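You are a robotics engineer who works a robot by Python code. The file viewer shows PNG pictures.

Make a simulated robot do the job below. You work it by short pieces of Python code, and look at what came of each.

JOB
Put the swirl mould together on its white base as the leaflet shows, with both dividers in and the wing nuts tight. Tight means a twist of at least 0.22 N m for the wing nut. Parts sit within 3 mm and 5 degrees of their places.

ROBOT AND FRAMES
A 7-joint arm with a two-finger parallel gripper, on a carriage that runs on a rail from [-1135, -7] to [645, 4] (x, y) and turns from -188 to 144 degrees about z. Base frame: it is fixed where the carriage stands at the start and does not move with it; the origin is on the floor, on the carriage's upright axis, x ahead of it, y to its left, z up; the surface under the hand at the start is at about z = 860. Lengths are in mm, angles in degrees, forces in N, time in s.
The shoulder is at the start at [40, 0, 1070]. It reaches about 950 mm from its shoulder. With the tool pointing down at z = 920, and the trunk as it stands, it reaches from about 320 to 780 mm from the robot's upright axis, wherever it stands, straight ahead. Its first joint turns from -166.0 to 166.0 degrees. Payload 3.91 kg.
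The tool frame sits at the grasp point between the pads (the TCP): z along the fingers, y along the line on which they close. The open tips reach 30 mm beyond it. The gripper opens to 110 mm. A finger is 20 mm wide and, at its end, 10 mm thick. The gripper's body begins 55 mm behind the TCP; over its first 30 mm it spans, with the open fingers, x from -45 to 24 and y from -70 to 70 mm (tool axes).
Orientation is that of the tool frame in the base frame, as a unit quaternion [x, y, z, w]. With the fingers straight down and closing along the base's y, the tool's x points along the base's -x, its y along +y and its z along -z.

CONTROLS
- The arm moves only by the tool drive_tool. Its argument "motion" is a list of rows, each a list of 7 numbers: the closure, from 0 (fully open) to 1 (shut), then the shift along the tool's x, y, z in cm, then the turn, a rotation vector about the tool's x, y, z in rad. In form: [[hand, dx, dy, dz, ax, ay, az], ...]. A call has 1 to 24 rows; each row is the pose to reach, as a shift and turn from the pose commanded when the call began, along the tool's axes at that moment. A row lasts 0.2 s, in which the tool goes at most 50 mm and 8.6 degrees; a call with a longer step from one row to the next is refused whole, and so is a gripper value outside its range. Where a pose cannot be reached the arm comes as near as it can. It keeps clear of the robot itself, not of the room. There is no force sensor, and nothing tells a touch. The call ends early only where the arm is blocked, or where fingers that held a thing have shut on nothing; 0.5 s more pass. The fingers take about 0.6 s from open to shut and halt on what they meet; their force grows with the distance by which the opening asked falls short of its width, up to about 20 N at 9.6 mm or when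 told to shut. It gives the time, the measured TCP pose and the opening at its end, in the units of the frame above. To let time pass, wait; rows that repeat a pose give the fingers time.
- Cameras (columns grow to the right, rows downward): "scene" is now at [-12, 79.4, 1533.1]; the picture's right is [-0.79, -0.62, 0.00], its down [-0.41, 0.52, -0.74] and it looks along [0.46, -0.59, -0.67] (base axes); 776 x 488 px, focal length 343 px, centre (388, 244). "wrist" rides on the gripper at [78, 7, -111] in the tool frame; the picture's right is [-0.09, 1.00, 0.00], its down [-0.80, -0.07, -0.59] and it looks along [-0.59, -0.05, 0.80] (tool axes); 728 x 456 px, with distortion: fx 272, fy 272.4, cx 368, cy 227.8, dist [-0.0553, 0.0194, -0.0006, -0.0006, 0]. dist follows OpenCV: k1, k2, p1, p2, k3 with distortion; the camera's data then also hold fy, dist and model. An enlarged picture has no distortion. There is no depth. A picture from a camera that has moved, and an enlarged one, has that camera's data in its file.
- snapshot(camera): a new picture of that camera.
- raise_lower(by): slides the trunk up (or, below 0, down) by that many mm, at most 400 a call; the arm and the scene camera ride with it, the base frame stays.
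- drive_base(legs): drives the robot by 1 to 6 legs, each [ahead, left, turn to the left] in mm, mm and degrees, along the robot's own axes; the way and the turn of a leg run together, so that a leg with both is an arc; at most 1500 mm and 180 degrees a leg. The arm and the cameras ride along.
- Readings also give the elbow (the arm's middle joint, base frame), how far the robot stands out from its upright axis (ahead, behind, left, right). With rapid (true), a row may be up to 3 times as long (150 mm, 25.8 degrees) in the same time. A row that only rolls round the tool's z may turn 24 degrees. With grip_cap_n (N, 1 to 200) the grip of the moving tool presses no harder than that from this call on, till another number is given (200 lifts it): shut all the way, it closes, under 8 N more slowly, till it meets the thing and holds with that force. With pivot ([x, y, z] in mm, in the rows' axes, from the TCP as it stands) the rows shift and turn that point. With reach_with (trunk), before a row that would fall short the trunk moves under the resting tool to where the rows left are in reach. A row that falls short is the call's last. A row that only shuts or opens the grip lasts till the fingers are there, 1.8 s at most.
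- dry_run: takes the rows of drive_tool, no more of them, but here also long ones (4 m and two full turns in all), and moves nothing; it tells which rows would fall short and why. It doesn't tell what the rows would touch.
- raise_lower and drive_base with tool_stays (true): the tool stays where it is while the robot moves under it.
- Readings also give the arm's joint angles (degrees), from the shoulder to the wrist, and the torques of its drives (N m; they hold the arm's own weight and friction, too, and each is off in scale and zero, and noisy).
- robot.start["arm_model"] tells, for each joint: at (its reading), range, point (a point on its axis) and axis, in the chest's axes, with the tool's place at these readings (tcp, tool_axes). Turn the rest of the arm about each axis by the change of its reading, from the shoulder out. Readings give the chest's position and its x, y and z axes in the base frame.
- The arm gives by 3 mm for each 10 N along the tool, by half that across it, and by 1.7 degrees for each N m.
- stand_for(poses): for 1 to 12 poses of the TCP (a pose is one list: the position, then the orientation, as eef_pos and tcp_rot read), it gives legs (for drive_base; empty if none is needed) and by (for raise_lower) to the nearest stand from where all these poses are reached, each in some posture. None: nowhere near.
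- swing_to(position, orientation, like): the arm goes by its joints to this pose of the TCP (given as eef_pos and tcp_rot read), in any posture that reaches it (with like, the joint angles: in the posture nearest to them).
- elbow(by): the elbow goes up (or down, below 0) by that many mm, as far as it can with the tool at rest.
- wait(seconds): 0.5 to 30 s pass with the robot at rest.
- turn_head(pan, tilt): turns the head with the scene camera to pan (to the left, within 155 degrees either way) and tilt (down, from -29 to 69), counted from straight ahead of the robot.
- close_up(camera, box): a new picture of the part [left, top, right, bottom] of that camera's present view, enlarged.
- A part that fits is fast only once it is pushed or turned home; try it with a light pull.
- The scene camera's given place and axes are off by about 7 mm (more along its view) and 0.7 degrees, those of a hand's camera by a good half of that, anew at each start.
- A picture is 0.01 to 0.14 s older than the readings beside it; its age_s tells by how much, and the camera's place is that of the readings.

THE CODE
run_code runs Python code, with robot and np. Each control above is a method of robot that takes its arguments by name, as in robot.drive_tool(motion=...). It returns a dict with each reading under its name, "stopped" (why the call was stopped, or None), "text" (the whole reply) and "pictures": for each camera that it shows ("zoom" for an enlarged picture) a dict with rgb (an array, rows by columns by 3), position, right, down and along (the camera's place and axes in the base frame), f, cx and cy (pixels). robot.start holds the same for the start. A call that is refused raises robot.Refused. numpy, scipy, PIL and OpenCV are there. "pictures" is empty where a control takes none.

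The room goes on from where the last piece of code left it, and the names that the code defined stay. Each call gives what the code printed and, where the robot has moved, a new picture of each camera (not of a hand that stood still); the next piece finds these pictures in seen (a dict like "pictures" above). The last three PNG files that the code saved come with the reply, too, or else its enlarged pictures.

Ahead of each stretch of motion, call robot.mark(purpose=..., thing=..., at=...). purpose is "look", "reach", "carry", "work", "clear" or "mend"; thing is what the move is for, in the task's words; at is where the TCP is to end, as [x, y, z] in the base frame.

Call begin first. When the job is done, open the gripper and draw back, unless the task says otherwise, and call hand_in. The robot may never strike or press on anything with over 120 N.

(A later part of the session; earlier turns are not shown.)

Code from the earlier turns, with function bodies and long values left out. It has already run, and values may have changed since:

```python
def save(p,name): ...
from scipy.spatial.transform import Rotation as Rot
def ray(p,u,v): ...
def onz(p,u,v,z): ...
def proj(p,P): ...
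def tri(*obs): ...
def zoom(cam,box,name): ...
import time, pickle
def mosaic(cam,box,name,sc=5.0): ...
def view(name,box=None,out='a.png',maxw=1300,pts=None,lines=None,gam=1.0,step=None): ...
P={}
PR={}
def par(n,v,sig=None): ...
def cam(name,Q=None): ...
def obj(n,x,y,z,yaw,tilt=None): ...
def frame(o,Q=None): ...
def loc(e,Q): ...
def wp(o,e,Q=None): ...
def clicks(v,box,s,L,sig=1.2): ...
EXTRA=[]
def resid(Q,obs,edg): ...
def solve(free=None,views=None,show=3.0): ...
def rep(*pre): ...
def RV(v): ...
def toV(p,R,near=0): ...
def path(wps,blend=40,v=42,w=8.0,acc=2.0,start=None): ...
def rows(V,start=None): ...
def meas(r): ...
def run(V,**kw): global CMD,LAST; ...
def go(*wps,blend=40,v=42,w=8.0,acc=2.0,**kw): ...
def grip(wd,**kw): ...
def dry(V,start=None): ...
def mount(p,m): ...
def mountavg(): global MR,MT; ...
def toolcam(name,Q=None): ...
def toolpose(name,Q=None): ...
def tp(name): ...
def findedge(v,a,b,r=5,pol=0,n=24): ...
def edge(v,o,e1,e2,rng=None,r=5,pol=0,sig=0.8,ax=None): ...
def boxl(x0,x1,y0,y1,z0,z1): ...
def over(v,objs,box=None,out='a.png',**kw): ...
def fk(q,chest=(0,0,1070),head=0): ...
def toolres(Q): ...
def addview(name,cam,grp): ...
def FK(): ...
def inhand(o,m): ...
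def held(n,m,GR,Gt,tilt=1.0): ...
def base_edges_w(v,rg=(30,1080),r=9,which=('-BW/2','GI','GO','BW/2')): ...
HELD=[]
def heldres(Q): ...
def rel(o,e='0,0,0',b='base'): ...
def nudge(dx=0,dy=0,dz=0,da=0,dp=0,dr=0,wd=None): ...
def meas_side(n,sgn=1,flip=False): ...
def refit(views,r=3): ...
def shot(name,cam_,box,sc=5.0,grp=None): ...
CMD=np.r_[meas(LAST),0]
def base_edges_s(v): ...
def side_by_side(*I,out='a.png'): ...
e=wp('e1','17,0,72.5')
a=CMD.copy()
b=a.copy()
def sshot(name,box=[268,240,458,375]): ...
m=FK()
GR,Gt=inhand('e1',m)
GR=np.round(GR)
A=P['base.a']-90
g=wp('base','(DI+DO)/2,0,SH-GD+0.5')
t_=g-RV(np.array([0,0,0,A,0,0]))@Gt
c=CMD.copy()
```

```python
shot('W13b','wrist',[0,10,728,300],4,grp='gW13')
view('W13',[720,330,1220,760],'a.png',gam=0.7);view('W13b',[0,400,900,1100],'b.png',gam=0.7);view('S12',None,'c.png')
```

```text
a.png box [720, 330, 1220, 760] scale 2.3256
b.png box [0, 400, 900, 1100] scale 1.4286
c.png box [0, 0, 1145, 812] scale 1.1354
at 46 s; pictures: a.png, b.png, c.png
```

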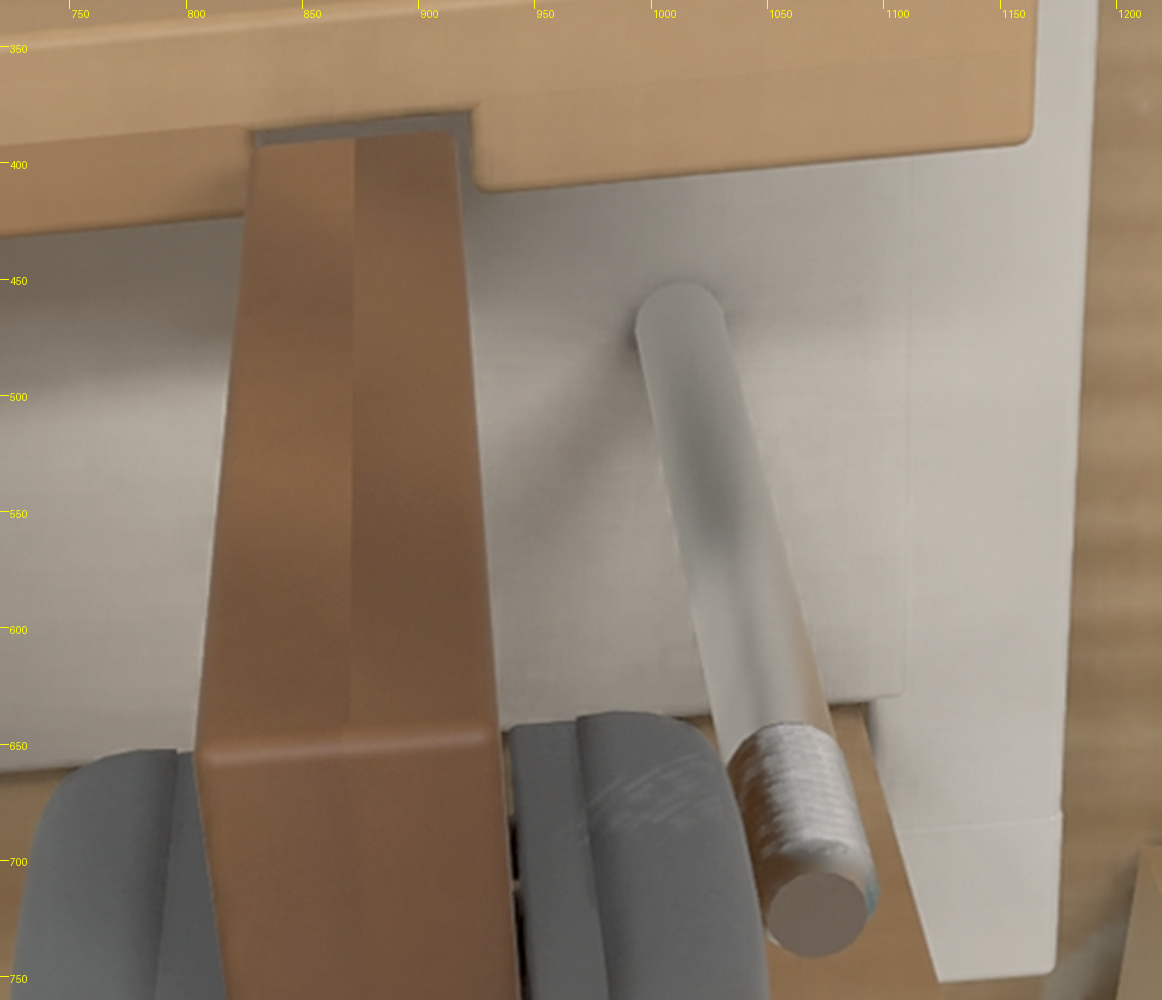

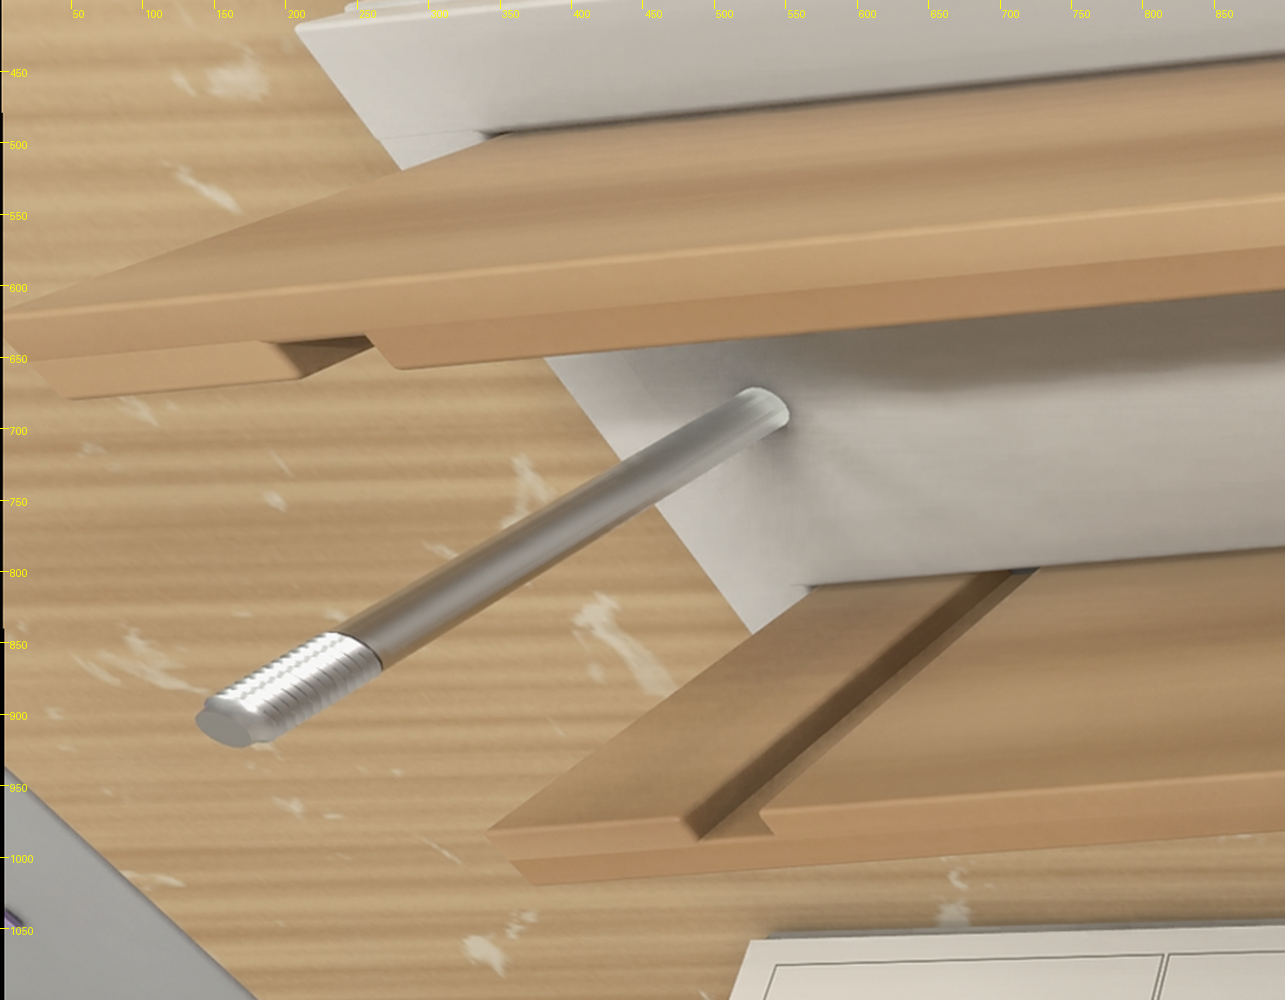

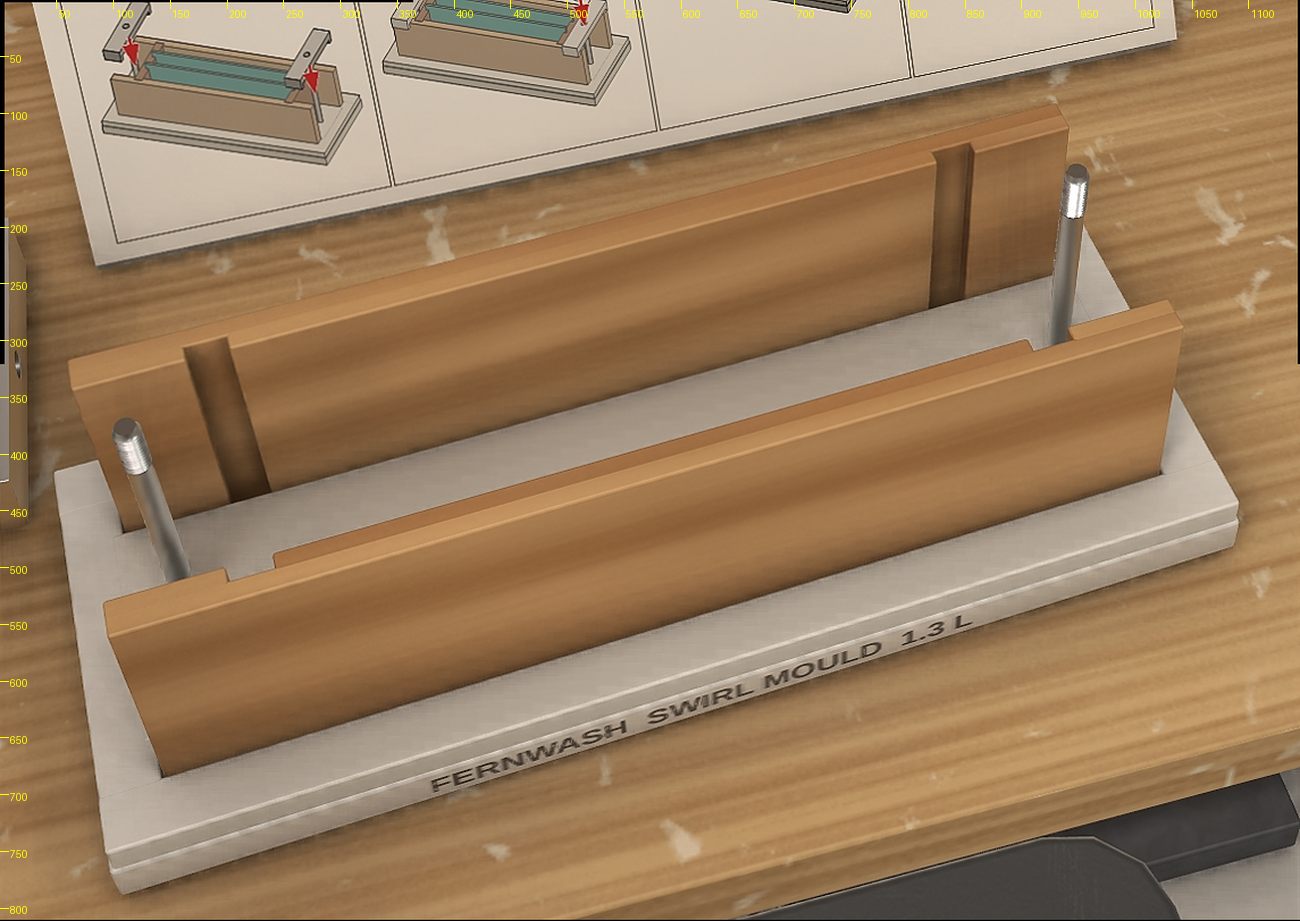

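```python
clicks('W13',[720,330],2.3256,dict(sN={'-DO,ST/2-DD,SH':(472,109),'-DI,ST/2-DD,SH':(251,128),'-DO,ST/2,SH':(474,194),'-SL/2,ST/2,SH':(1033,144)},base={'SX,0,SZ':(817,914),'BL/2,-BW/2,0':(1055,972),'SX,0,0':(680,326)},e13={'EL/2,ET/2,0':(254,147),'EL/2,-ET/2,0':(455,131),'EL/2,ET/2,EH':(195,749),'EL/2,-ET/2,EH':(500,725)}))
clicks('W13',[0,0],0.6933,dict(e13={'E2,ET/2-ED,EH':(614,611),'-E1,ET/2-ED,EH':(627,740)},sF={'SL/2,-ST/2,SH':(794,613)},sN={'-SL/2,-ST/2,SH':(808,210)},base={'BL/2,BW/2,0':(836,38)},c1={'0,0,0':(1251,381),'-CL/2,-CW/2,0':(1047,426)},c2={'CL/2,0,0':(856,519)}),sig=1.5)
clicks('W13b',[0,400],1.4286,dict(sN={'SL/2,ST/2,SH':(68,400),'DO,ST/2,SH':(300,379),'DO,ST/2-DD,SH':(269,342),'DI,ST/2-DD,SH':(366,335),'DI,ST/2,SH':(396,370)},sF={'-SL/2,ST/2,SH':(483,831),'-SL/2,-ST/2,SH':(531,886),'-DO,ST/2,SH':(680,817),'-DO,ST/2-DD,SH':(699,840),'-DI,ST/2-DD,SH':(774,835),'-DI,ST/2,SH':(757,811)},base={'-SX,0,SZ':(223,727),'-BL/2,BW/2,0':(293,26)}),sig=1.5)
for e_ in [('-100,ST/2,SH','100,ST/2,SH')]: edge('W13b','sN',*e_,r=10,sig=1.2)
edge('W13b','sF','-100,-ST/2,SH','70,-ST/2,SH',r=4,sig=1.5)
edge('W13b','base','-130,-GI,0','70,-GI,0',r=5,sig=1.5);edge('W13','base','BL/2,-BW/2,0','BL/2,BW/2,0',r=5,sig=1.2)
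base_edges_s('S12');base_edges_s('S13')
clicks('S12',[0,0],1.1354,dict(sF={'SL/2,-ST/2,SH':(68,360),'DO,ST/2-DD,SH':(183,348),'DI,ST/2-DD,SH':(227,337),'-DI,ST/2-DD,SH':(931,152),'-DO,ST/2-DD,SH':(969,142),'-SL/2,ST/2,SH':(1069,127)},sN={'-SL/2,ST/2,SH':(103,603),'-DO,ST/2,SH':(225,568),'-DO,ST/2-DD,SH':(228,582),'-DI,ST/2-DD,SH':(275,568),'-DI,ST/2,SH':(272,554),'DI,ST/2,SH':(1028,339),'DI,ST/2-DD,SH':(1033,350),'DO,ST/2,SH':(1068,328),'SL/2,ST/2,SH':(1169,299),'SL/2,-ST/2,SH':(1184,326)},base={'SX,0,SZ':(126,427),'-SX,0,SZ':(1077,171)}),sig=1.0)
edge('S12','sN','-100,ST/2,SH','100,ST/2,SH',r=4,sig=0.6)
for o in ['sF','sN']: PR[o+'.rx']=(0,0.3);PR[o+'.ry']=(0,0.08)
def seatres(Q): return np.array([(Q[o+'.z']-Q['BZ']+Q['GD'])/0.15 for o in ['sF','sN']])
EXTRA[:]=[toolres,heldres,seatres];HELD.append(('W13','e13',0))
solve(['gW13','e13','sF','sN','gS12','gS13'],['W13','W13b','S12','S13'])
edge('S13','e13','EL/2,ET/2,0','EL/2,-ET/2,0',rng=(0.2,0.8),r=3,sig=0.6)
t=time.time();solve();print(time.time()-t);rep('wrist','dims','base');m=tp('W13')
def showdados(sg):
    s='' if sg>0 else '-';n='-' if sg>0 else ''
    return rel('sF',f'{s}(DI+DO)/2,ST/2-DD,SH')[0],rel('sN',f'{n}(DI+DO)/2,ST/2-DD,SH')[0]
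showdados(1);showdados(-1);rel('e13','EL/2,0,0');rel('e13','-EL/2,0,0');print(inhand('e13',m)[1])
```

```text
W13b sN -100,ST/2,SH 100,ST/2,SH inl 0.88 off [-7.3 -5.9]
W13b sF -100,-ST/2,SH 70,-ST/2,SH inl 1.0 off [-0.2  0.3]
W13b base -130,-GI,0 70,-GI,0 inl 1.0 off [-2.5 -1.7]
W13 base BL/2,-BW/2,0 BL/2,BW/2,0 inl 0.83 off [0.5 2.2]
S12 base -150,GO,0 150,GO,0 inl 1.0 off [-0.3 -0.5]
S12 base BL/2,-BW/2,0 BL/2,BW/2,0 inl 1.0 off [0.1 0.2]
S12 base -BL/2,-50,0 -BL/2,-22,0 inl 1.0 off [0.5 0.6]
S12 base -BL/2,30,0 -BL/2,BW/2,0 inl 1.0 off [ 0.9 -0.1]
S13 base -150,GO,0 150,GO,0 inl 1.0 off [-0.1 -0.3]
S13 base BL/2,-BW/2,0 BL/2,BW/2,0 inl 1.0 off [-0.   0.2]
S13 base -BL/2,-50,0 -BL/2,-22,0 inl 1.0 off [0.2 0.4]
S13 base -BL/2,30,0 -BL/2,BW/2,0 inl 1.0 off [ 0.6 -0.3]
S12 sN -100,ST/2,SH 100,ST/2,SH inl 1.0 off [-4. -4.]
rms 0.94
  big ('W13', 'e13', 'EL/2,ET/2,EH')  [ 6.3 -0.2]
S13 e13 EL/2,ET/2,0 EL/2,-ET/2,0 inl 1.0 off [0.8 0.6]
rms 0.71
  big ('S1', 'e1', '-EL/2,ET/2,EH')  [-1.1  3.8]
  big ('W13', 'e13', 'EL/2,ET/2,EH')  [ 3.5 -0.2]
  big ('W8', 'e1', '-EL/2,-ET/2,EH') EL/2,-ET/2,EH [-3.4 -2. ]
  big ('W11', 'e1', '10,-ET/2,EH') -18,-ET/2,EH [-4.2 -3.5]
21.812628507614136
wrist.t0=-2.45(0.15) wrist.r0=0.16(0.04) wrist.t1=-3.63(0.29) wrist.r1=0.09(0.05) wrist.t2=-1.67(0.62) wrist.r2=0.17(0.04)
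TZ=861.93(1.06) MZ=867.66(0.73) BZ=885.85(0.73) SL=319.95(0.46) ST=11.72(0.06) SH=84.08(0.20) DO=126.72(0.19) DI=113.60(0.17) DD=4.97(0.08) VL=236.42(0.34) VT=3.55(0.07) VH=84.35(0.25) EL=84.43(0.18) ET=11.36(0.07) EH=74.44(0.24) E1=10.73(0.22) E2=15.73(0.18) ED=4.61(0.13) BL=357.78(0.53) BW=137.66(0.28) GL=321.77(0.56) GI=37.43(0.11) GO=50.71(0.12) GD=9.10(0.29) SX=144.17(0.25) SZ=99.79(0.26) CL=115.26(0.24) CW=25.93(0.25) CT=11.72(0.20) NH=11.35(0.94) ML=398.26(0.70) MW=297.72(0.57) FX=9.52(0.10) FZ=29.96(0.40) FY=0.70(0.18) KX=26.13(1.07) KZ=-66.12(1.01) K1=23.91(0.46) K2=43.64(0.84)
base.x=460.44(0.54) base.y=-368.98(0.31) base.a=4.17(0.05)
tool by vision [ 578.49 -342.5  1041.38  -85.82   -0.01   -0.01] vis-cmd [-0.22  1.2   1.34 -0.02 -0.01 -0.01] vis-meas [-0.81 -0.    0.88  0.04  0.07 -0.08]
sF in base [120.06 -42.81  74.95] ypr [ 0.02  0.03 -0.05]
sN in base [120.16  42.2   74.98] ypr [-180.     -0.02   -0.06]
sF in base [-120.27  -42.89   75.07] ypr [ 0.02  0.03 -0.05]
sN in base [-120.17   42.2    75.07] ypr [-180.     -0.02   -0.06]
e13 in base [119.83  43.2   81.83] ypr [90.04  0.06 -0.1 ]
e13 in base [119.89 -41.23  81.91] ypr [90.04  0.06 -0.1 ]
[-16.82   0.21  73.66]
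at 46 s; pictures: none, as the robot has not moved
```

```python
GR,Gt=inhand('e13',m)
def tool_for(pt_local,pt_base,Rrel,off,wd=0):
    Rb,tb=frame('base');Ro=Rb@Rrel;to=Rb@np.array(pt_base,float)+tb-Ro@np.array(pt_local,float)
    Rt=Ro@GR.T;v=toV(to-Rt@Gt,Rt,CMD[3]);return np.r_[v-np.array(off),wd]
def Rr(yaw,tx=0,ty=0): return (Rot.from_euler('x',tx,degrees=True)*Rot.from_euler('y',ty,degrees=True)*Rot.from_euler('z',yaw,degrees=True)).as_matrix()
off=[-0.2,1.0,0.7,0,0,0];cn=[P['EL']/2,0,0]
seq=[(42.2,80.8,-1.3),(41.2,79,-3),(40.8,77,-4),(40.8,74.8,-4),(41.2,73,-4),(42.2,72,-4),(42.8,71,-4),(42.8,69.5,-3.3),(42.8,68,-2.2),(42.8,66,-1),(42.7,63,0)]
V=np.array([tool_for(cn,[120.1,y,z],Rr(90,tx),off) for y,z,tx in seq]);print(CMD);print(V)
t0=np.array(LAST['joint torques'])
run(V);FK();print('dtau',np.array(LAST['joint torques'])-t0)
shot('W14','wrist',[200,60,560,290],4);sshot('S14',[250,270,380,375]);view('W14',None,'a.png',gam=0.7);view('S14',None,'b.png')
```

```text
[ 578.71 -343.71 1040.04  -85.8     0.      0.      0.  ]
[[ 579.02 -342.87 1040.18  -85.86   -1.25   -0.11    0.  ]
 [ 578.93 -341.66 1039.05  -85.86   -2.95   -0.11    0.  ]
 [ 578.87 -340.76 1037.42  -85.86   -3.95   -0.11    0.  ]
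 [ 578.87 -340.76 1035.22  -85.86   -3.95   -0.11    0.  ]
 [ 578.84 -340.36 1033.42  -85.86   -3.95   -0.11    0.  ]
 [ 578.77 -339.36 1032.42  -85.86   -3.95   -0.11    0.  ]
 [ 578.72 -338.76 1031.42  -85.86   -3.95   -0.11    0.  ]
 [ 578.79 -339.68 1029.67  -85.86   -3.25   -0.11    0.  ]
 [ 578.89 -341.11 1027.75  -85.86   -2.15   -0.11    0.  ]
 [ 579.01 -342.66 1025.26  -85.86   -0.95   -0.11    0.  ]
 [ 579.11 -344.05 1021.82  -85.86    0.05   -0.11    0.  ]]
t=49.0 rows=11 cmd [ 579.11 -344.05 1021.82  -85.86    0.05   -0.11    0.  ] meas-cmd [-0.31  1.05 -0.72 -0.   -0.13  0.19] grip 11.6 
   q [58.3, 6.1, -46.0, 129.2, 6.3, 46.7, -22.3] tau [-0.81, -7.24, 0.49, -7.81, -0.1, 0.01, -0.03] chest [609.6, 4.1, 1070.6]
fk [ 578.99 -342.46 1020.57  -85.76   -0.09    0.18] fk-cmd [-0.12  1.58 -1.26  0.1  -0.13  0.29]
dtau [-0.05 -0.51 -0.31  0.03 -0.1   0.12  0.02]
a.png box [0, 0, 1501, 949] scale 0.8661
b.png box [0, 0, 785, 632] scale 1.5823
at 49 s; pictures: scene, wrist, a.png, b.png
```

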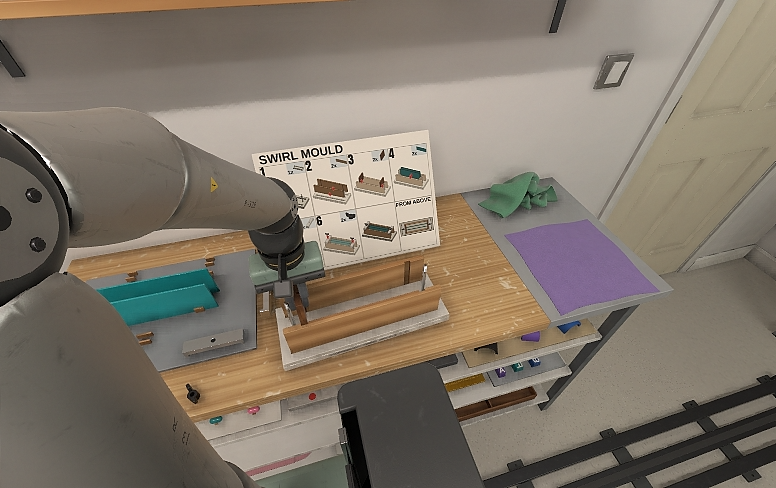

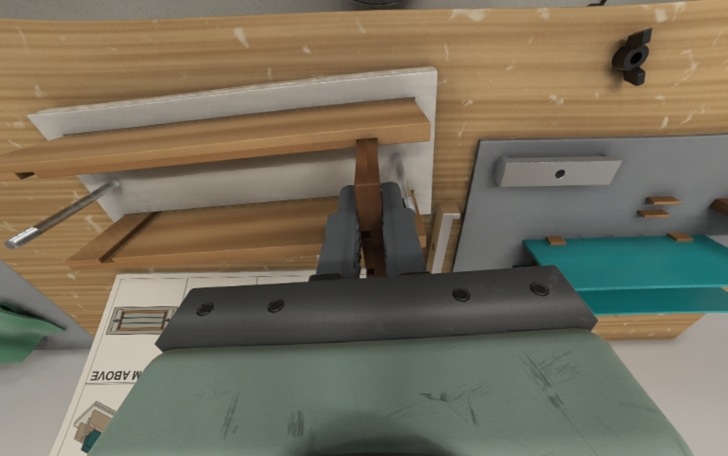

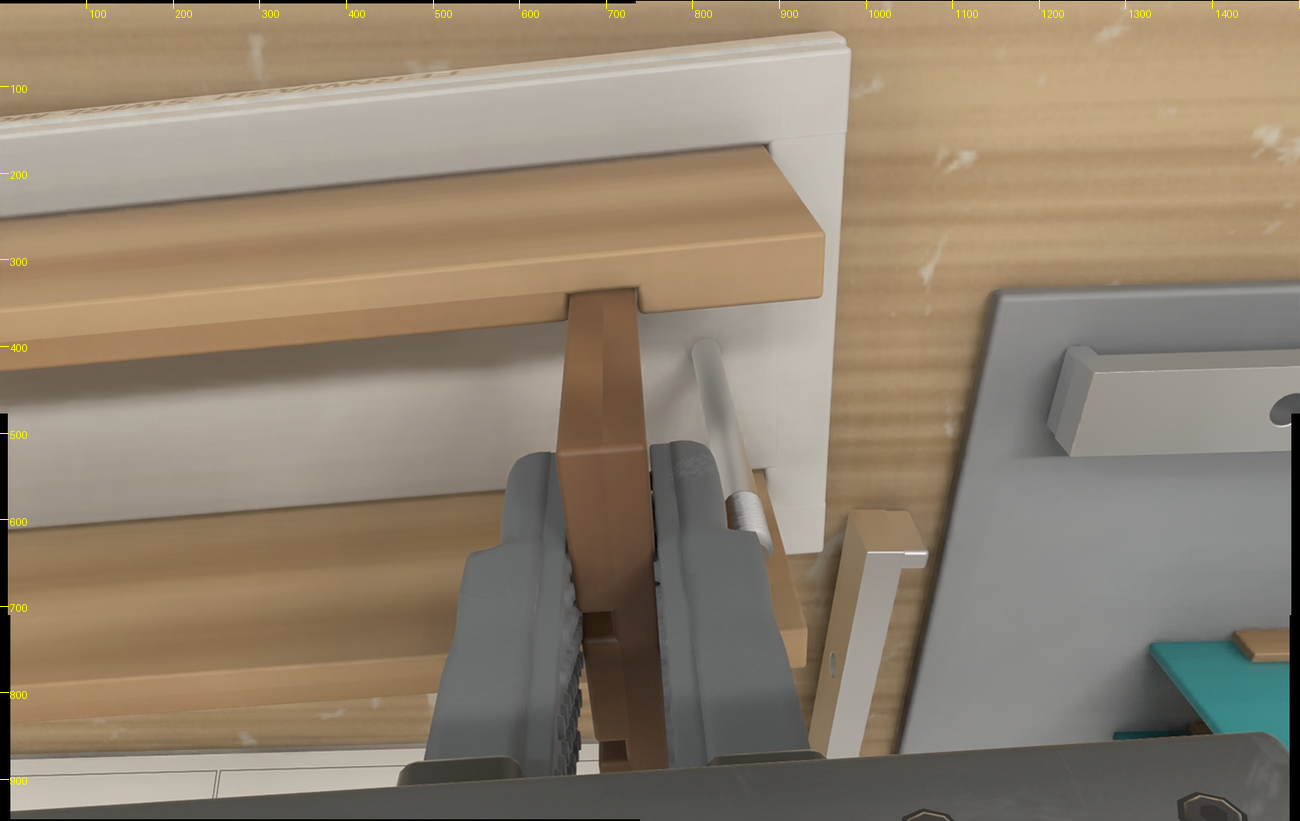

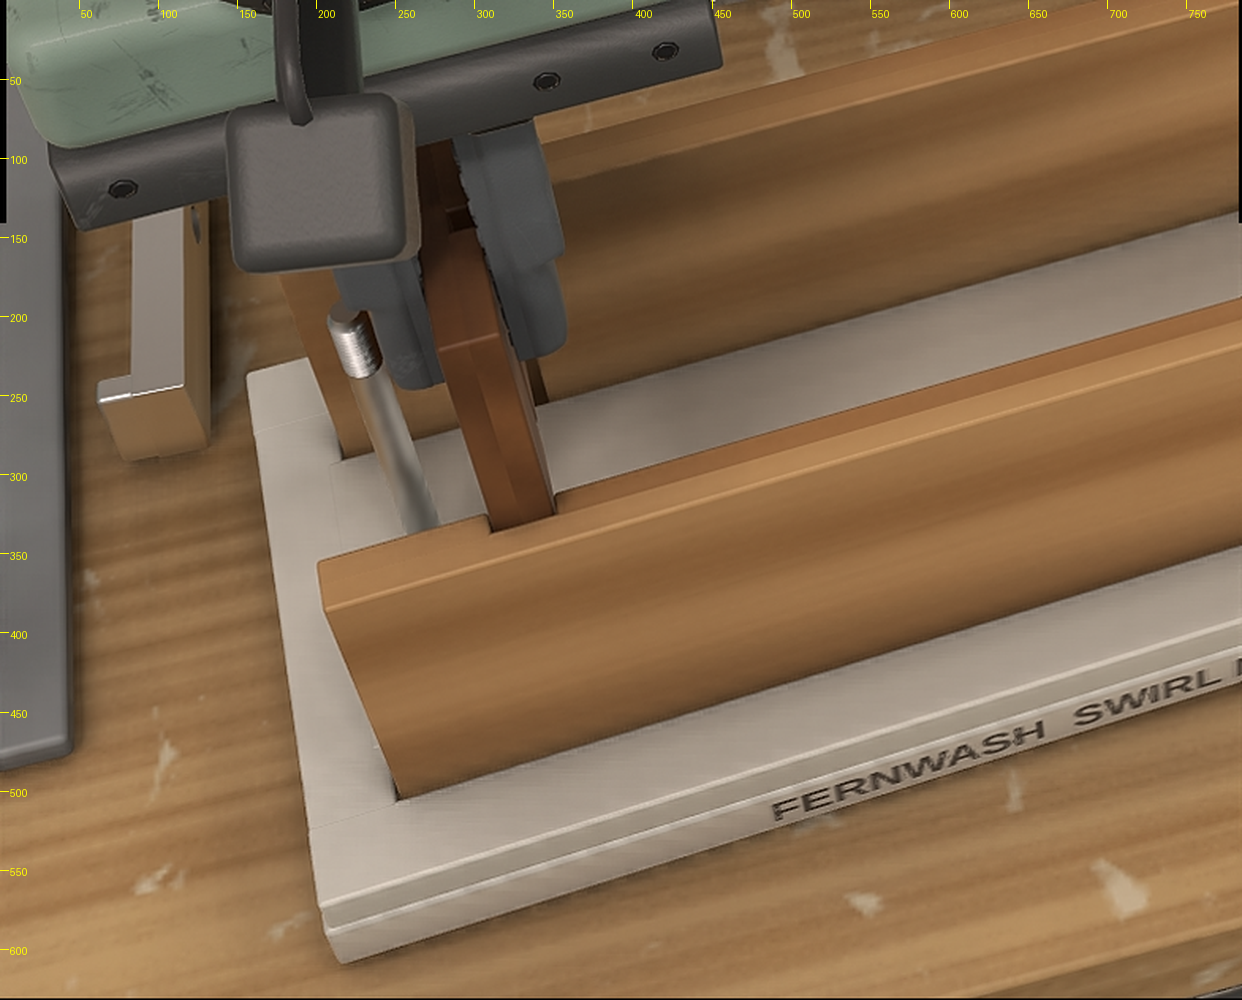

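```python
off=[-0.1,1.5,0,0,-0.05,0.15]
q=tool_for([0,0,0],[120.15,0,-1.5],Rr(90),off);q1=tool_for([0,0,0],[120.15,0.1,45],Rr(90),off)
go(q1,q,blend=5,v=14,acc=3);f=FK();print('dtau',np.array(LAST['joint torques'])-t0,'bottom',f[2]-Gt[2]-P['BZ'])
shot('W14','wrist',[200,60,560,290],4);sshot('S14',[250,270,380,375]);view('W14',None,'a.png',gam=0.7);view('S14',None,'b.png')
```

```text
t=50.8 rows=8 cmd [ 579.09 -345.03  958.02  -85.86    0.1    -0.26    0.  ] meas-cmd [-0.19  0.33  1.68 -0.   -0.17  0.17] grip 11.7 
   q [63.8, 15.5, -42.1, 132.2, 17.0, 37.4, -32.2] tau [-0.9, -7.95, -0.23, -6.31, 0.07, -1.0, -0.05] chest [609.6, 4.9, 1070.8]
fk [ 578.03 -345.83  959.71  -85.89    0.03   -0.09] fk-cmd [-1.06 -0.8   1.69 -0.03 -0.07  0.17]
dtau [-0.14 -1.22 -1.03  1.53  0.07 -0.89  0.  ] bottom 0.2034023613143745
a.png box [0, 0, 1501, 949] scale 0.8661
b.png box [0, 0, 785, 632] scale 1.5823
at 51 s; pictures: scene, wrist, a.png, b.png
```

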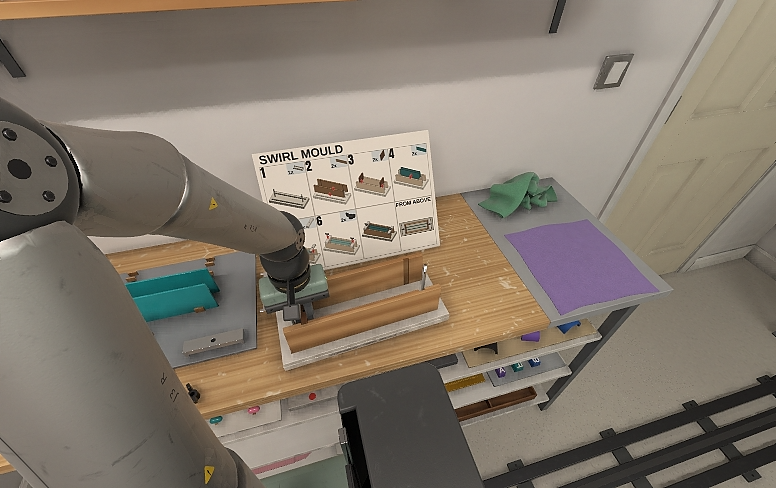

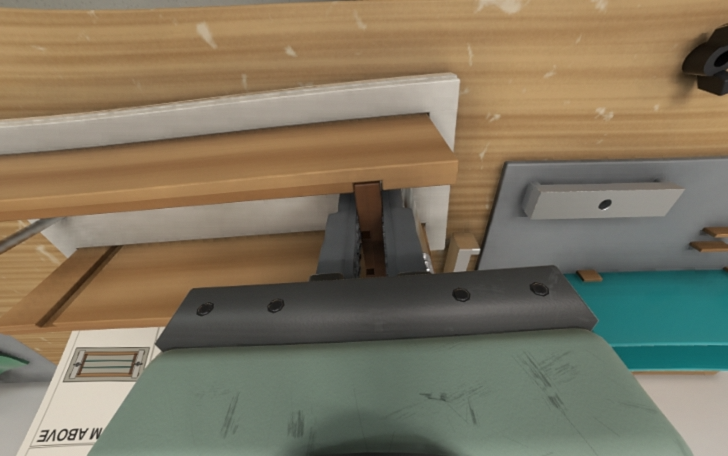

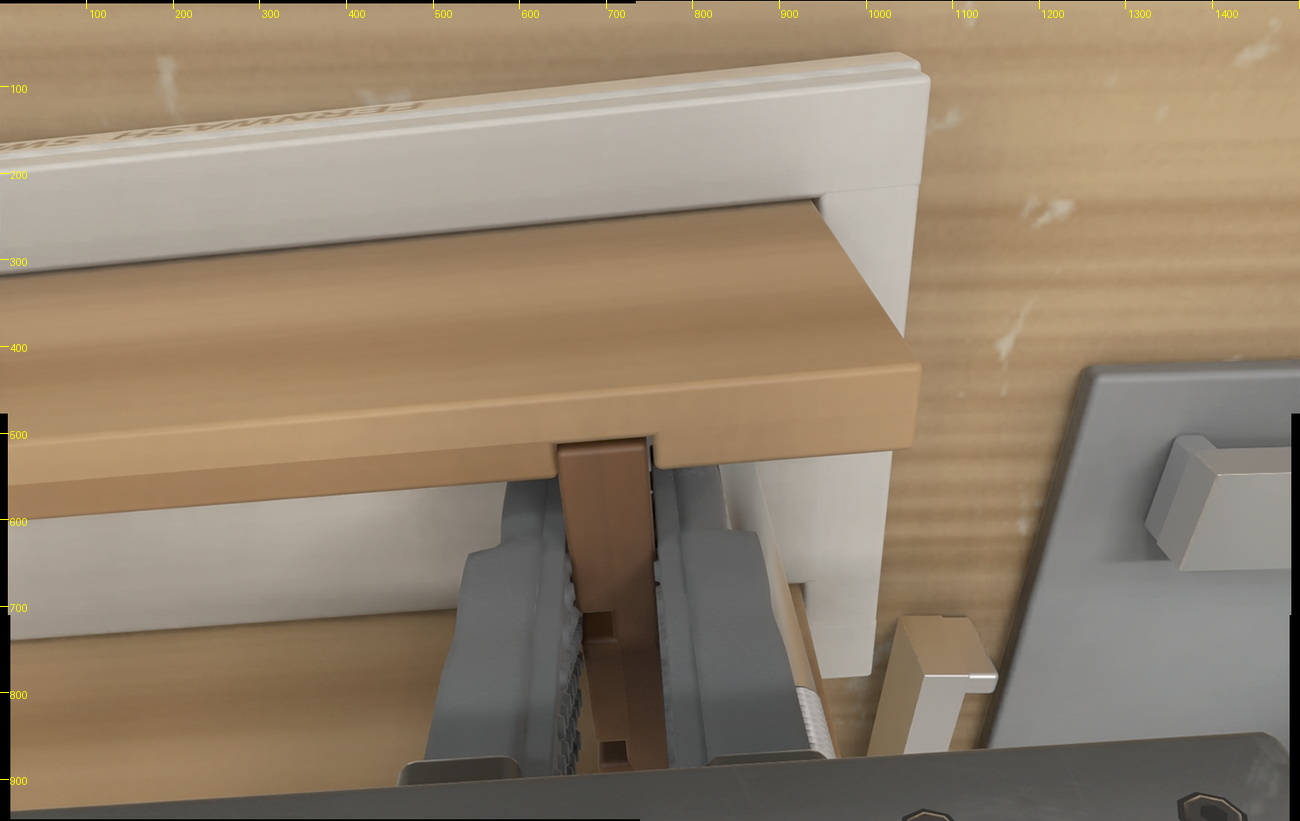

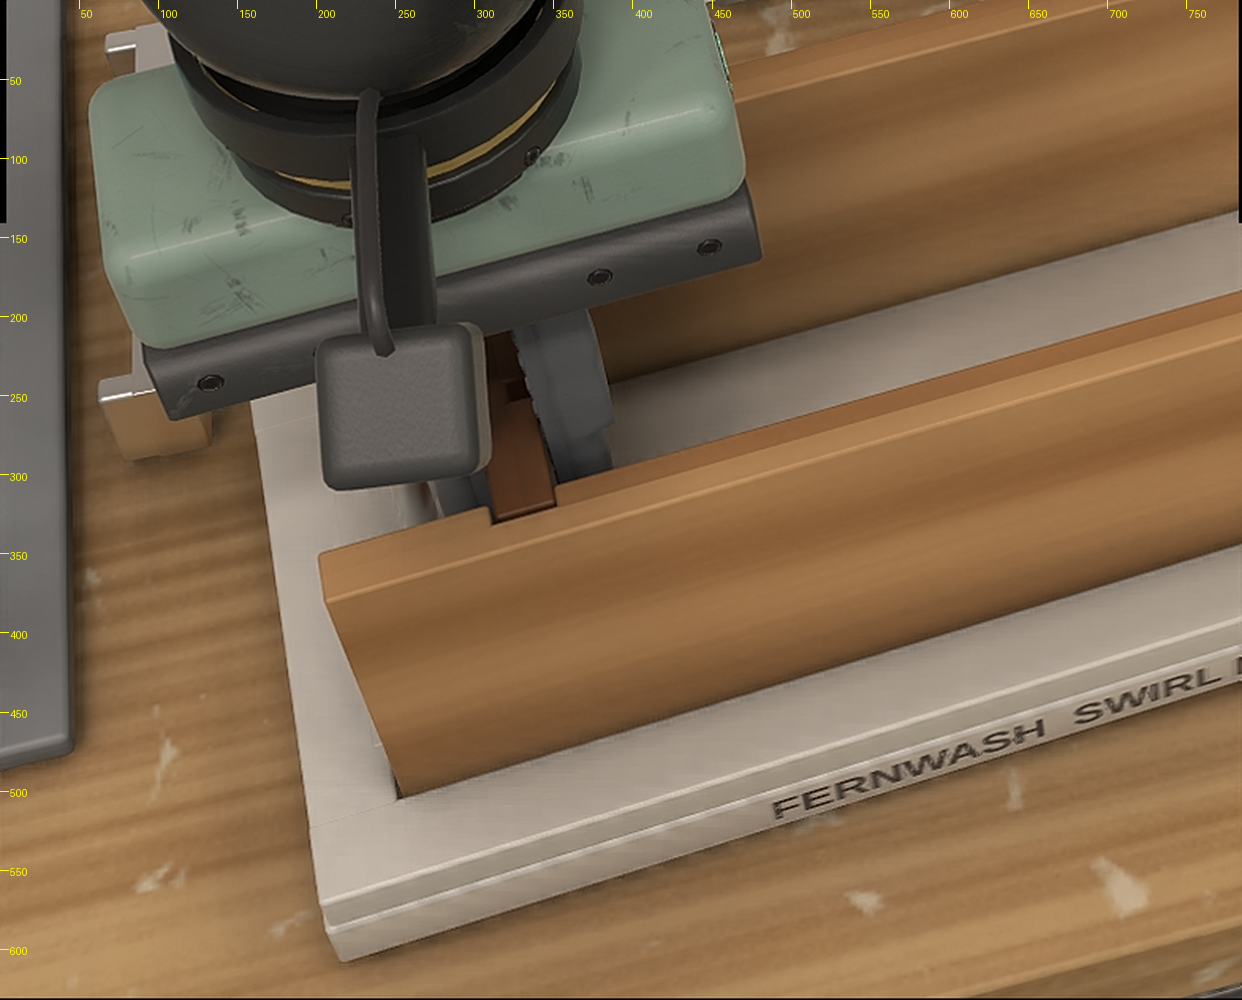

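```python
robot.mark(purpose='clear',thing='first end',at=[579,-343,1045])
grip(20)
e=wp('e2','-18,0,73');A=P['e2.a'];print(e,A)
robot.mark(purpose='reach',thing='second end',at=[float(x) for x in e])
c=CMD.copy()
go([c[0],c[1]+2,975,c[3],0,0,20],[c[0],c[1]+2,1060,c[3],0,0,20],[e[0],e[1]+1,1040,A,0,0,34],[e[0],e[1]+1.2,e[2]-2,A,0,0,34],blend=[5,30,40],w=8.3,acc=3)
f=FK();print(f[:3]-e)
if abs(f[1]-e[1])<1.5: grip(0);FK()
```

```text
t=51.6 rows=1 cmd [ 579.09 -345.03  958.02  -85.86    0.1    -0.26   20.  ] meas-cmd [ 0.41 -1.67 -1.42 -0.   -0.09  0.1 ] grip 19.9 
   q [64.2, 16.0, -41.8, 132.3, 17.6, 36.9, -32.8] tau [-1.2, -9.58, -0.46, -6.76, 0.0, -0.35, 0.0] chest [609.5, 4.5, 1070.5]
[1006.67 -426.78  940.64] 0.7616310419244615
t=55.7 rows=18 cmd [1006.67 -425.58  938.64    0.76    0.      0.     34.  ] meas-cmd [-0.27 -1.82  1.06 -0.07 -0.    0.23] grip 32.4 
   q [41.0, 38.1, -14.0, 93.1, 11.3, 50.3, -59.6] tau [-0.28, -19.26, -0.01, -7.6, 0.06, -0.21, -0.12] chest [609.5, 4.4, 1070.6]
fk [1005.84 -427.32  939.33    0.62    0.      0.14] fk-cmd [-0.83 -1.74  0.68 -0.14  0.    0.14]
[-0.83 -0.54 -1.32]
t=56.2 rows=1 cmd [1006.67 -425.58  938.64    0.76    0.      0.      0.  ] meas-cmd [-0.57 -1.52  2.56 -0.07 -0.    0.23] grip 11.8 
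   q [41.0, 38.1, -14.0, 93.1, 11.3, 50.4, -59.6] tau [-1.0, -19.28, -0.19, -7.36, -0.03, -0.16, -0.05] chest [609.5, 4.4, 1070.6]
fk [1005.66 -427.01  939.33    0.62    0.05    0.23] fk-cmd [-1.01 -1.43  0.68 -0.14  0.05  0.23]
at 56 s; pictures: scene, wrist
```

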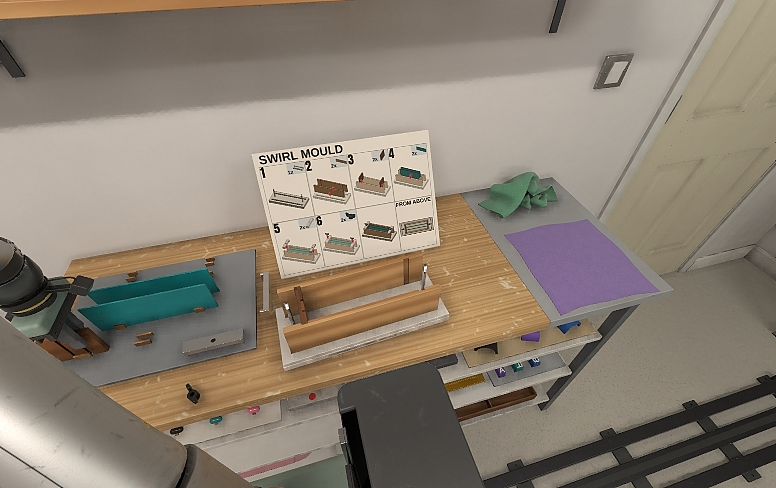

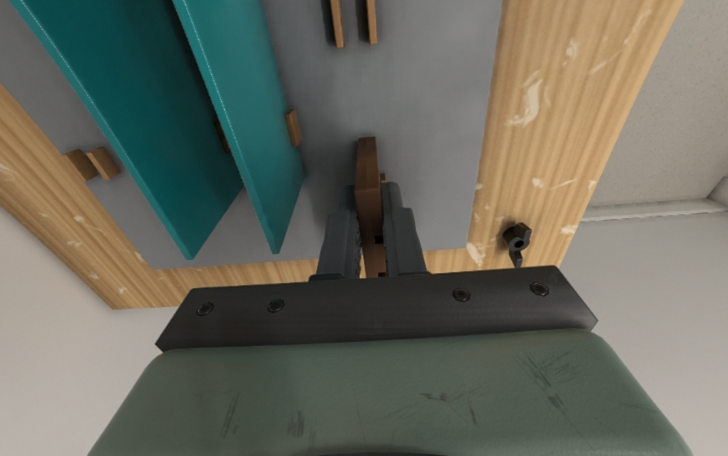

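```python
shot('W15','wrist',[150,110,590,285],5);sshot('S15')
m=FK();GR,Gt=inhand('e2',m);Gt[1]=0;GR=np.round(GR);print(Gt,GR)
cn=[-P['EL']/2,0,0];off=[0,1.0,0,0,0,0]
h=tool_for(cn,[-120.15,41,80.5],Rr(-90,-4),off);print(h)
robot.mark(purpose='carry',thing='second end',at=[float(h[0]),float(h[1]),958])
c=CMD.copy();h1=h.copy();h1[2]=1090
V=path([[c[0],c[1]-0.7,1060,c[3],0,0,0],[700,-385,1095,-40,-1,0,0],h1,h],blend=[45,60,25],v=47,w=8.3,acc=4);print(len(V),V[:3],V[-4:])
run(V);FK()
shot('W16','wrist',[200,60,560,290],5);sshot('S16',[268,225,490,375])
held('e16',FK(),GR,Gt,tilt=2)
def clone(n,o):
    obj(n,*frame(o)[1],P[o+'.a'],1.0);par(n+'.rx',P[o+'.rx']);par(n+'.ry',P[o+'.ry']);PR[n+'.rx']=PR[o+'.rx'];PR[n+'.ry']=PR[o+'.ry']
clone('sF2','sF');clone('sN2','sN')
over('W16',['base','e16','sF','sN'],out='a.png');over('S16',['base','e16','sF','sN'],out='b.png');view('W16',[400,250,1300,1150],'c.png',gam=0.7)
```

```text
fk [1005.66 -427.01  939.33    0.62    0.05    0.23] fk-cmd [-1.01 -1.43  0.68 -0.14  0.05  0.23]
[-19.14   0.    71.65] [[-1.  0.  0.]
 [ 0.  1.  0.]
 [-0.  0. -1.]]
[ 338.94 -355.8  1039.44  -85.83   -4.     -0.      0.  ]
22 [[1006.67 -425.62  944.24    0.76    0.      0.      0.  ]
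 [1006.67 -425.71  961.04    0.76    0.      0.      0.  ]
 [1006.67 -425.87  989.03    0.76    0.      0.      0.  ]] [[ 348.64 -356.59 1086.59  -84.6    -3.92   -0.      0.  ]
 [ 338.94 -355.8  1061.83  -85.83   -4.     -0.      0.  ]
 [ 338.94 -355.8  1045.03  -85.83   -4.     -0.      0.  ]
 [ 338.94 -355.8  1039.44  -85.83   -4.     -0.      0.  ]]
t=61.0 rows=22 cmd [ 338.94 -355.8  1039.44  -85.83   -4.     -0.      0.  ] meas-cmd [-2.44  2.4  -0.84  0.37  0.19 -0.07] grip 11.7 
   q [92.6, 24.6, -50.3, 107.7, 26.4, 56.5, -68.6] tau [-0.96, -13.28, -2.08, -7.78, 0.04, -0.25, -0.08] chest [609.5, 4.4, 1070.6]
fk [ 336.28 -353.63 1039.87  -85.66   -3.85   -0.04] fk-cmd [-2.66  2.17  0.43  0.16  0.15 -0.04]
fk [ 336.28 -353.63 1039.87  -85.66   -3.85   -0.04] fk-cmd [-2.66  2.17  0.43  0.16  0.15 -0.04]
a.png box [0, 0, 1875, 1186] scale 0.6933
b.png box [0, 0, 1337, 902] scale 0.9723
c.png box [400, 250, 1300, 1150] scale 1.1111
at 61 s; pictures: scene, wrist, a.png, b.png, c.png
```

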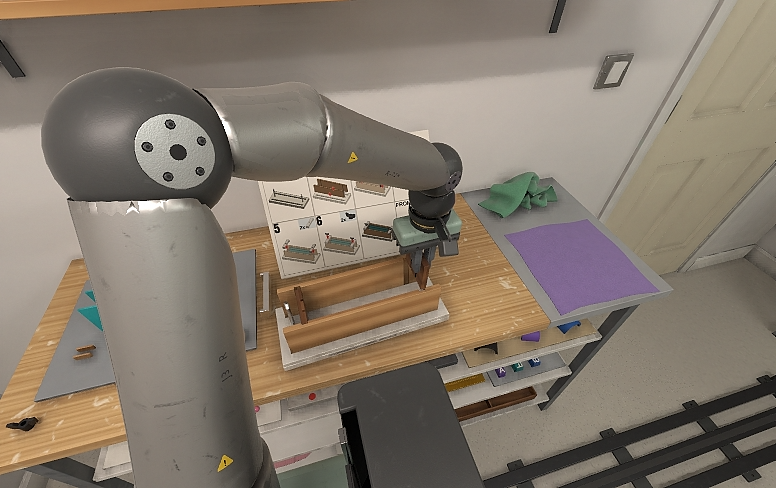

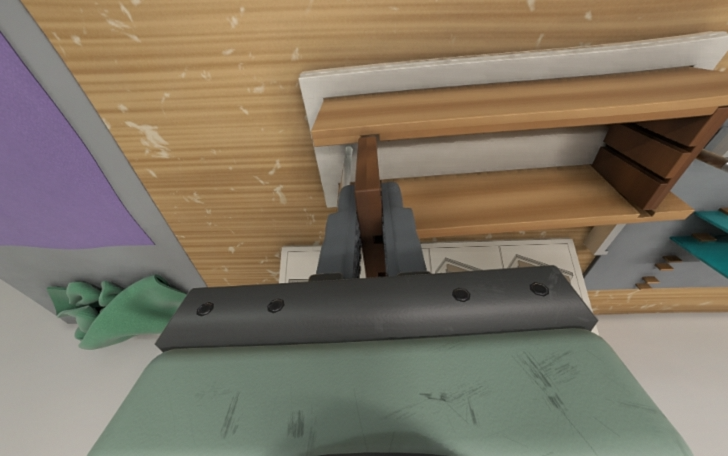

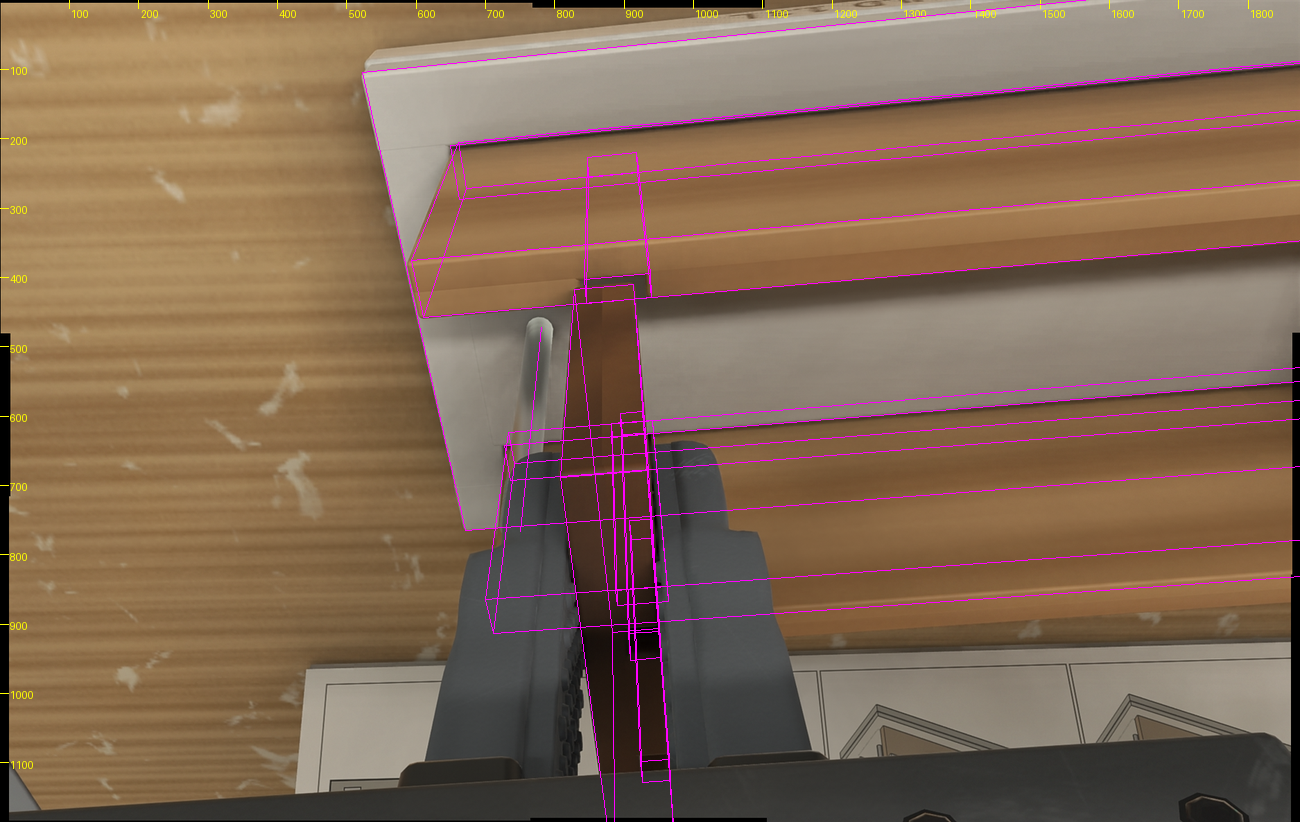

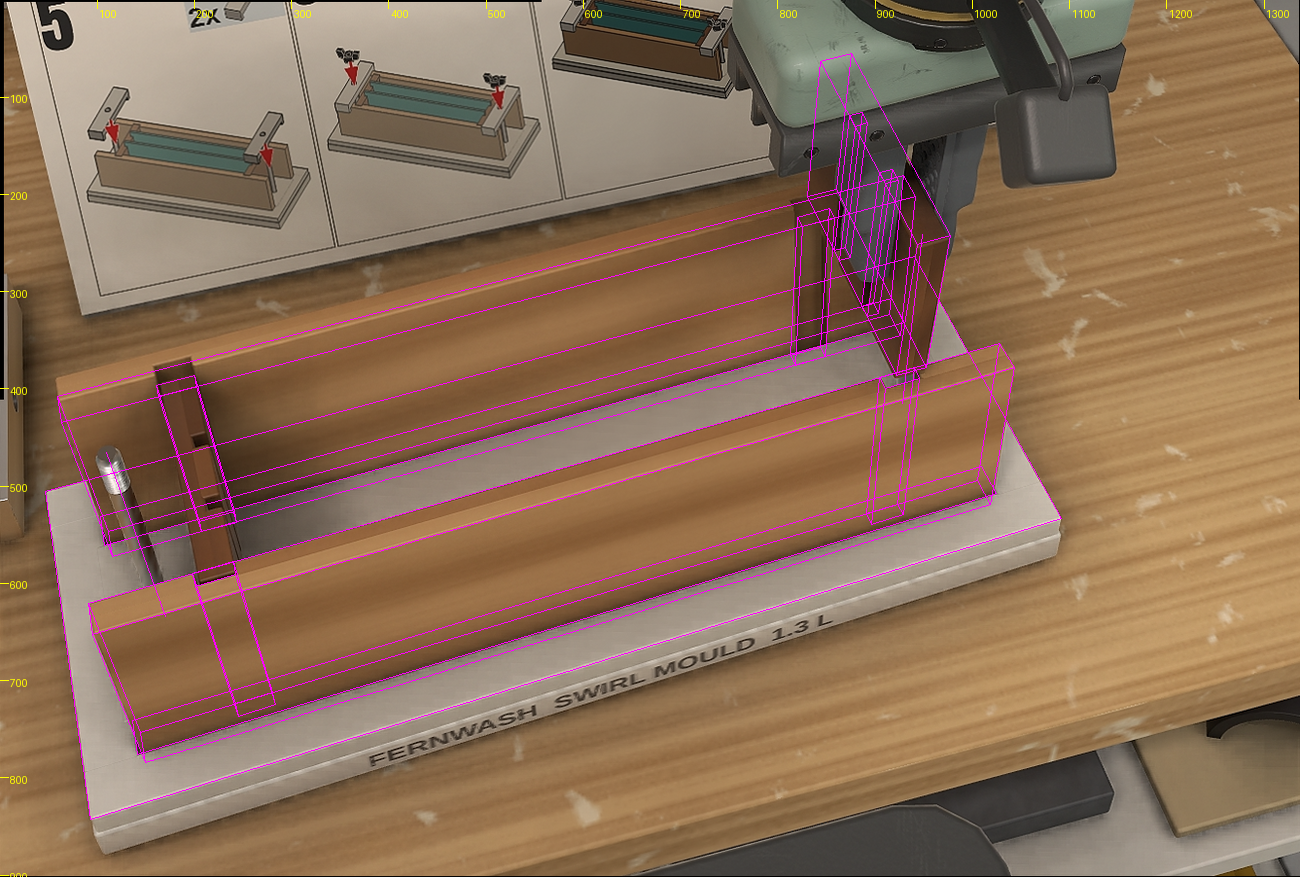

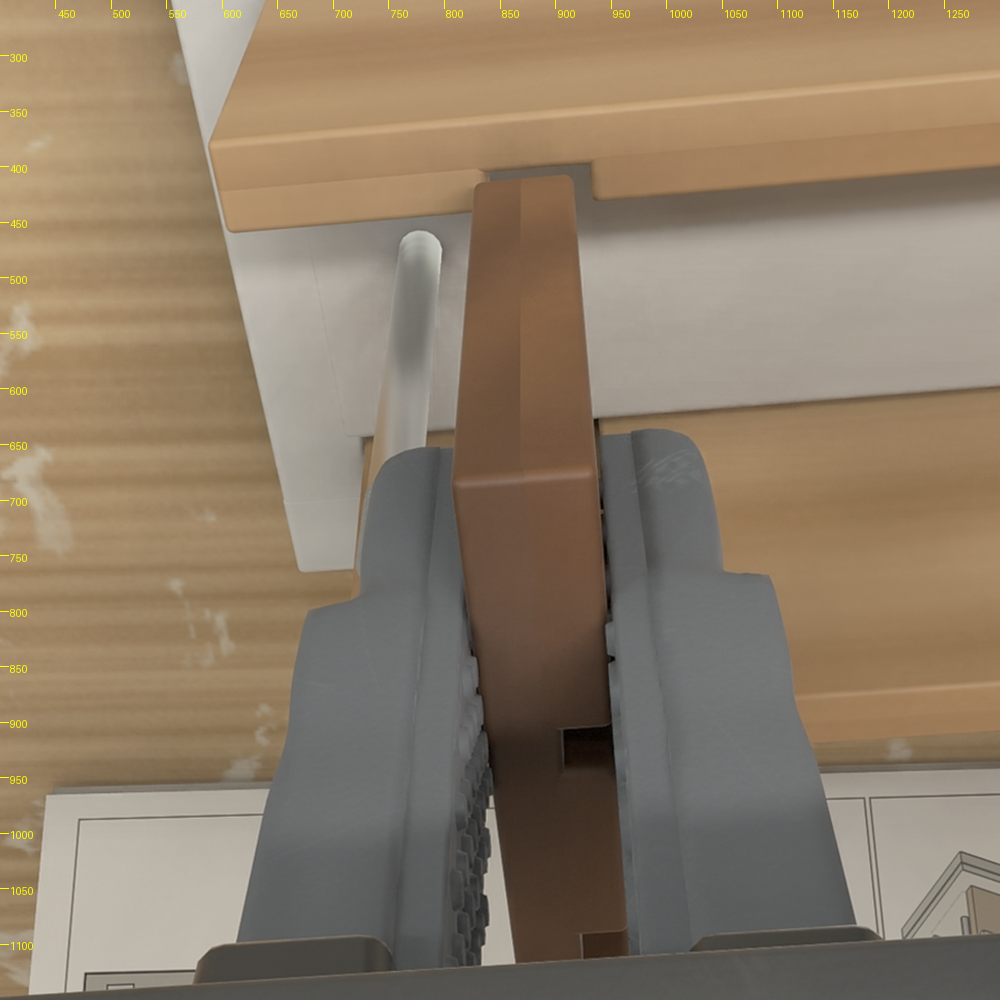

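```python
shot('W16b','wrist',[560,20,728,260],6,grp='gW16')
view('W16b',None,'a.png',gam=0.7);view('S15',None,'b.png');view('S15',[0,240,400,700],'c.png',gam=0.7)
```

```text
a.png box [0, 0, 1063, 1502] scale 0.6658
b.png box [0, 0, 1145, 812] scale 1.1354
c.png box [0, 240, 400, 700] scale 2.1739
at 61 s; pictures: a.png, b.png, c.png
```

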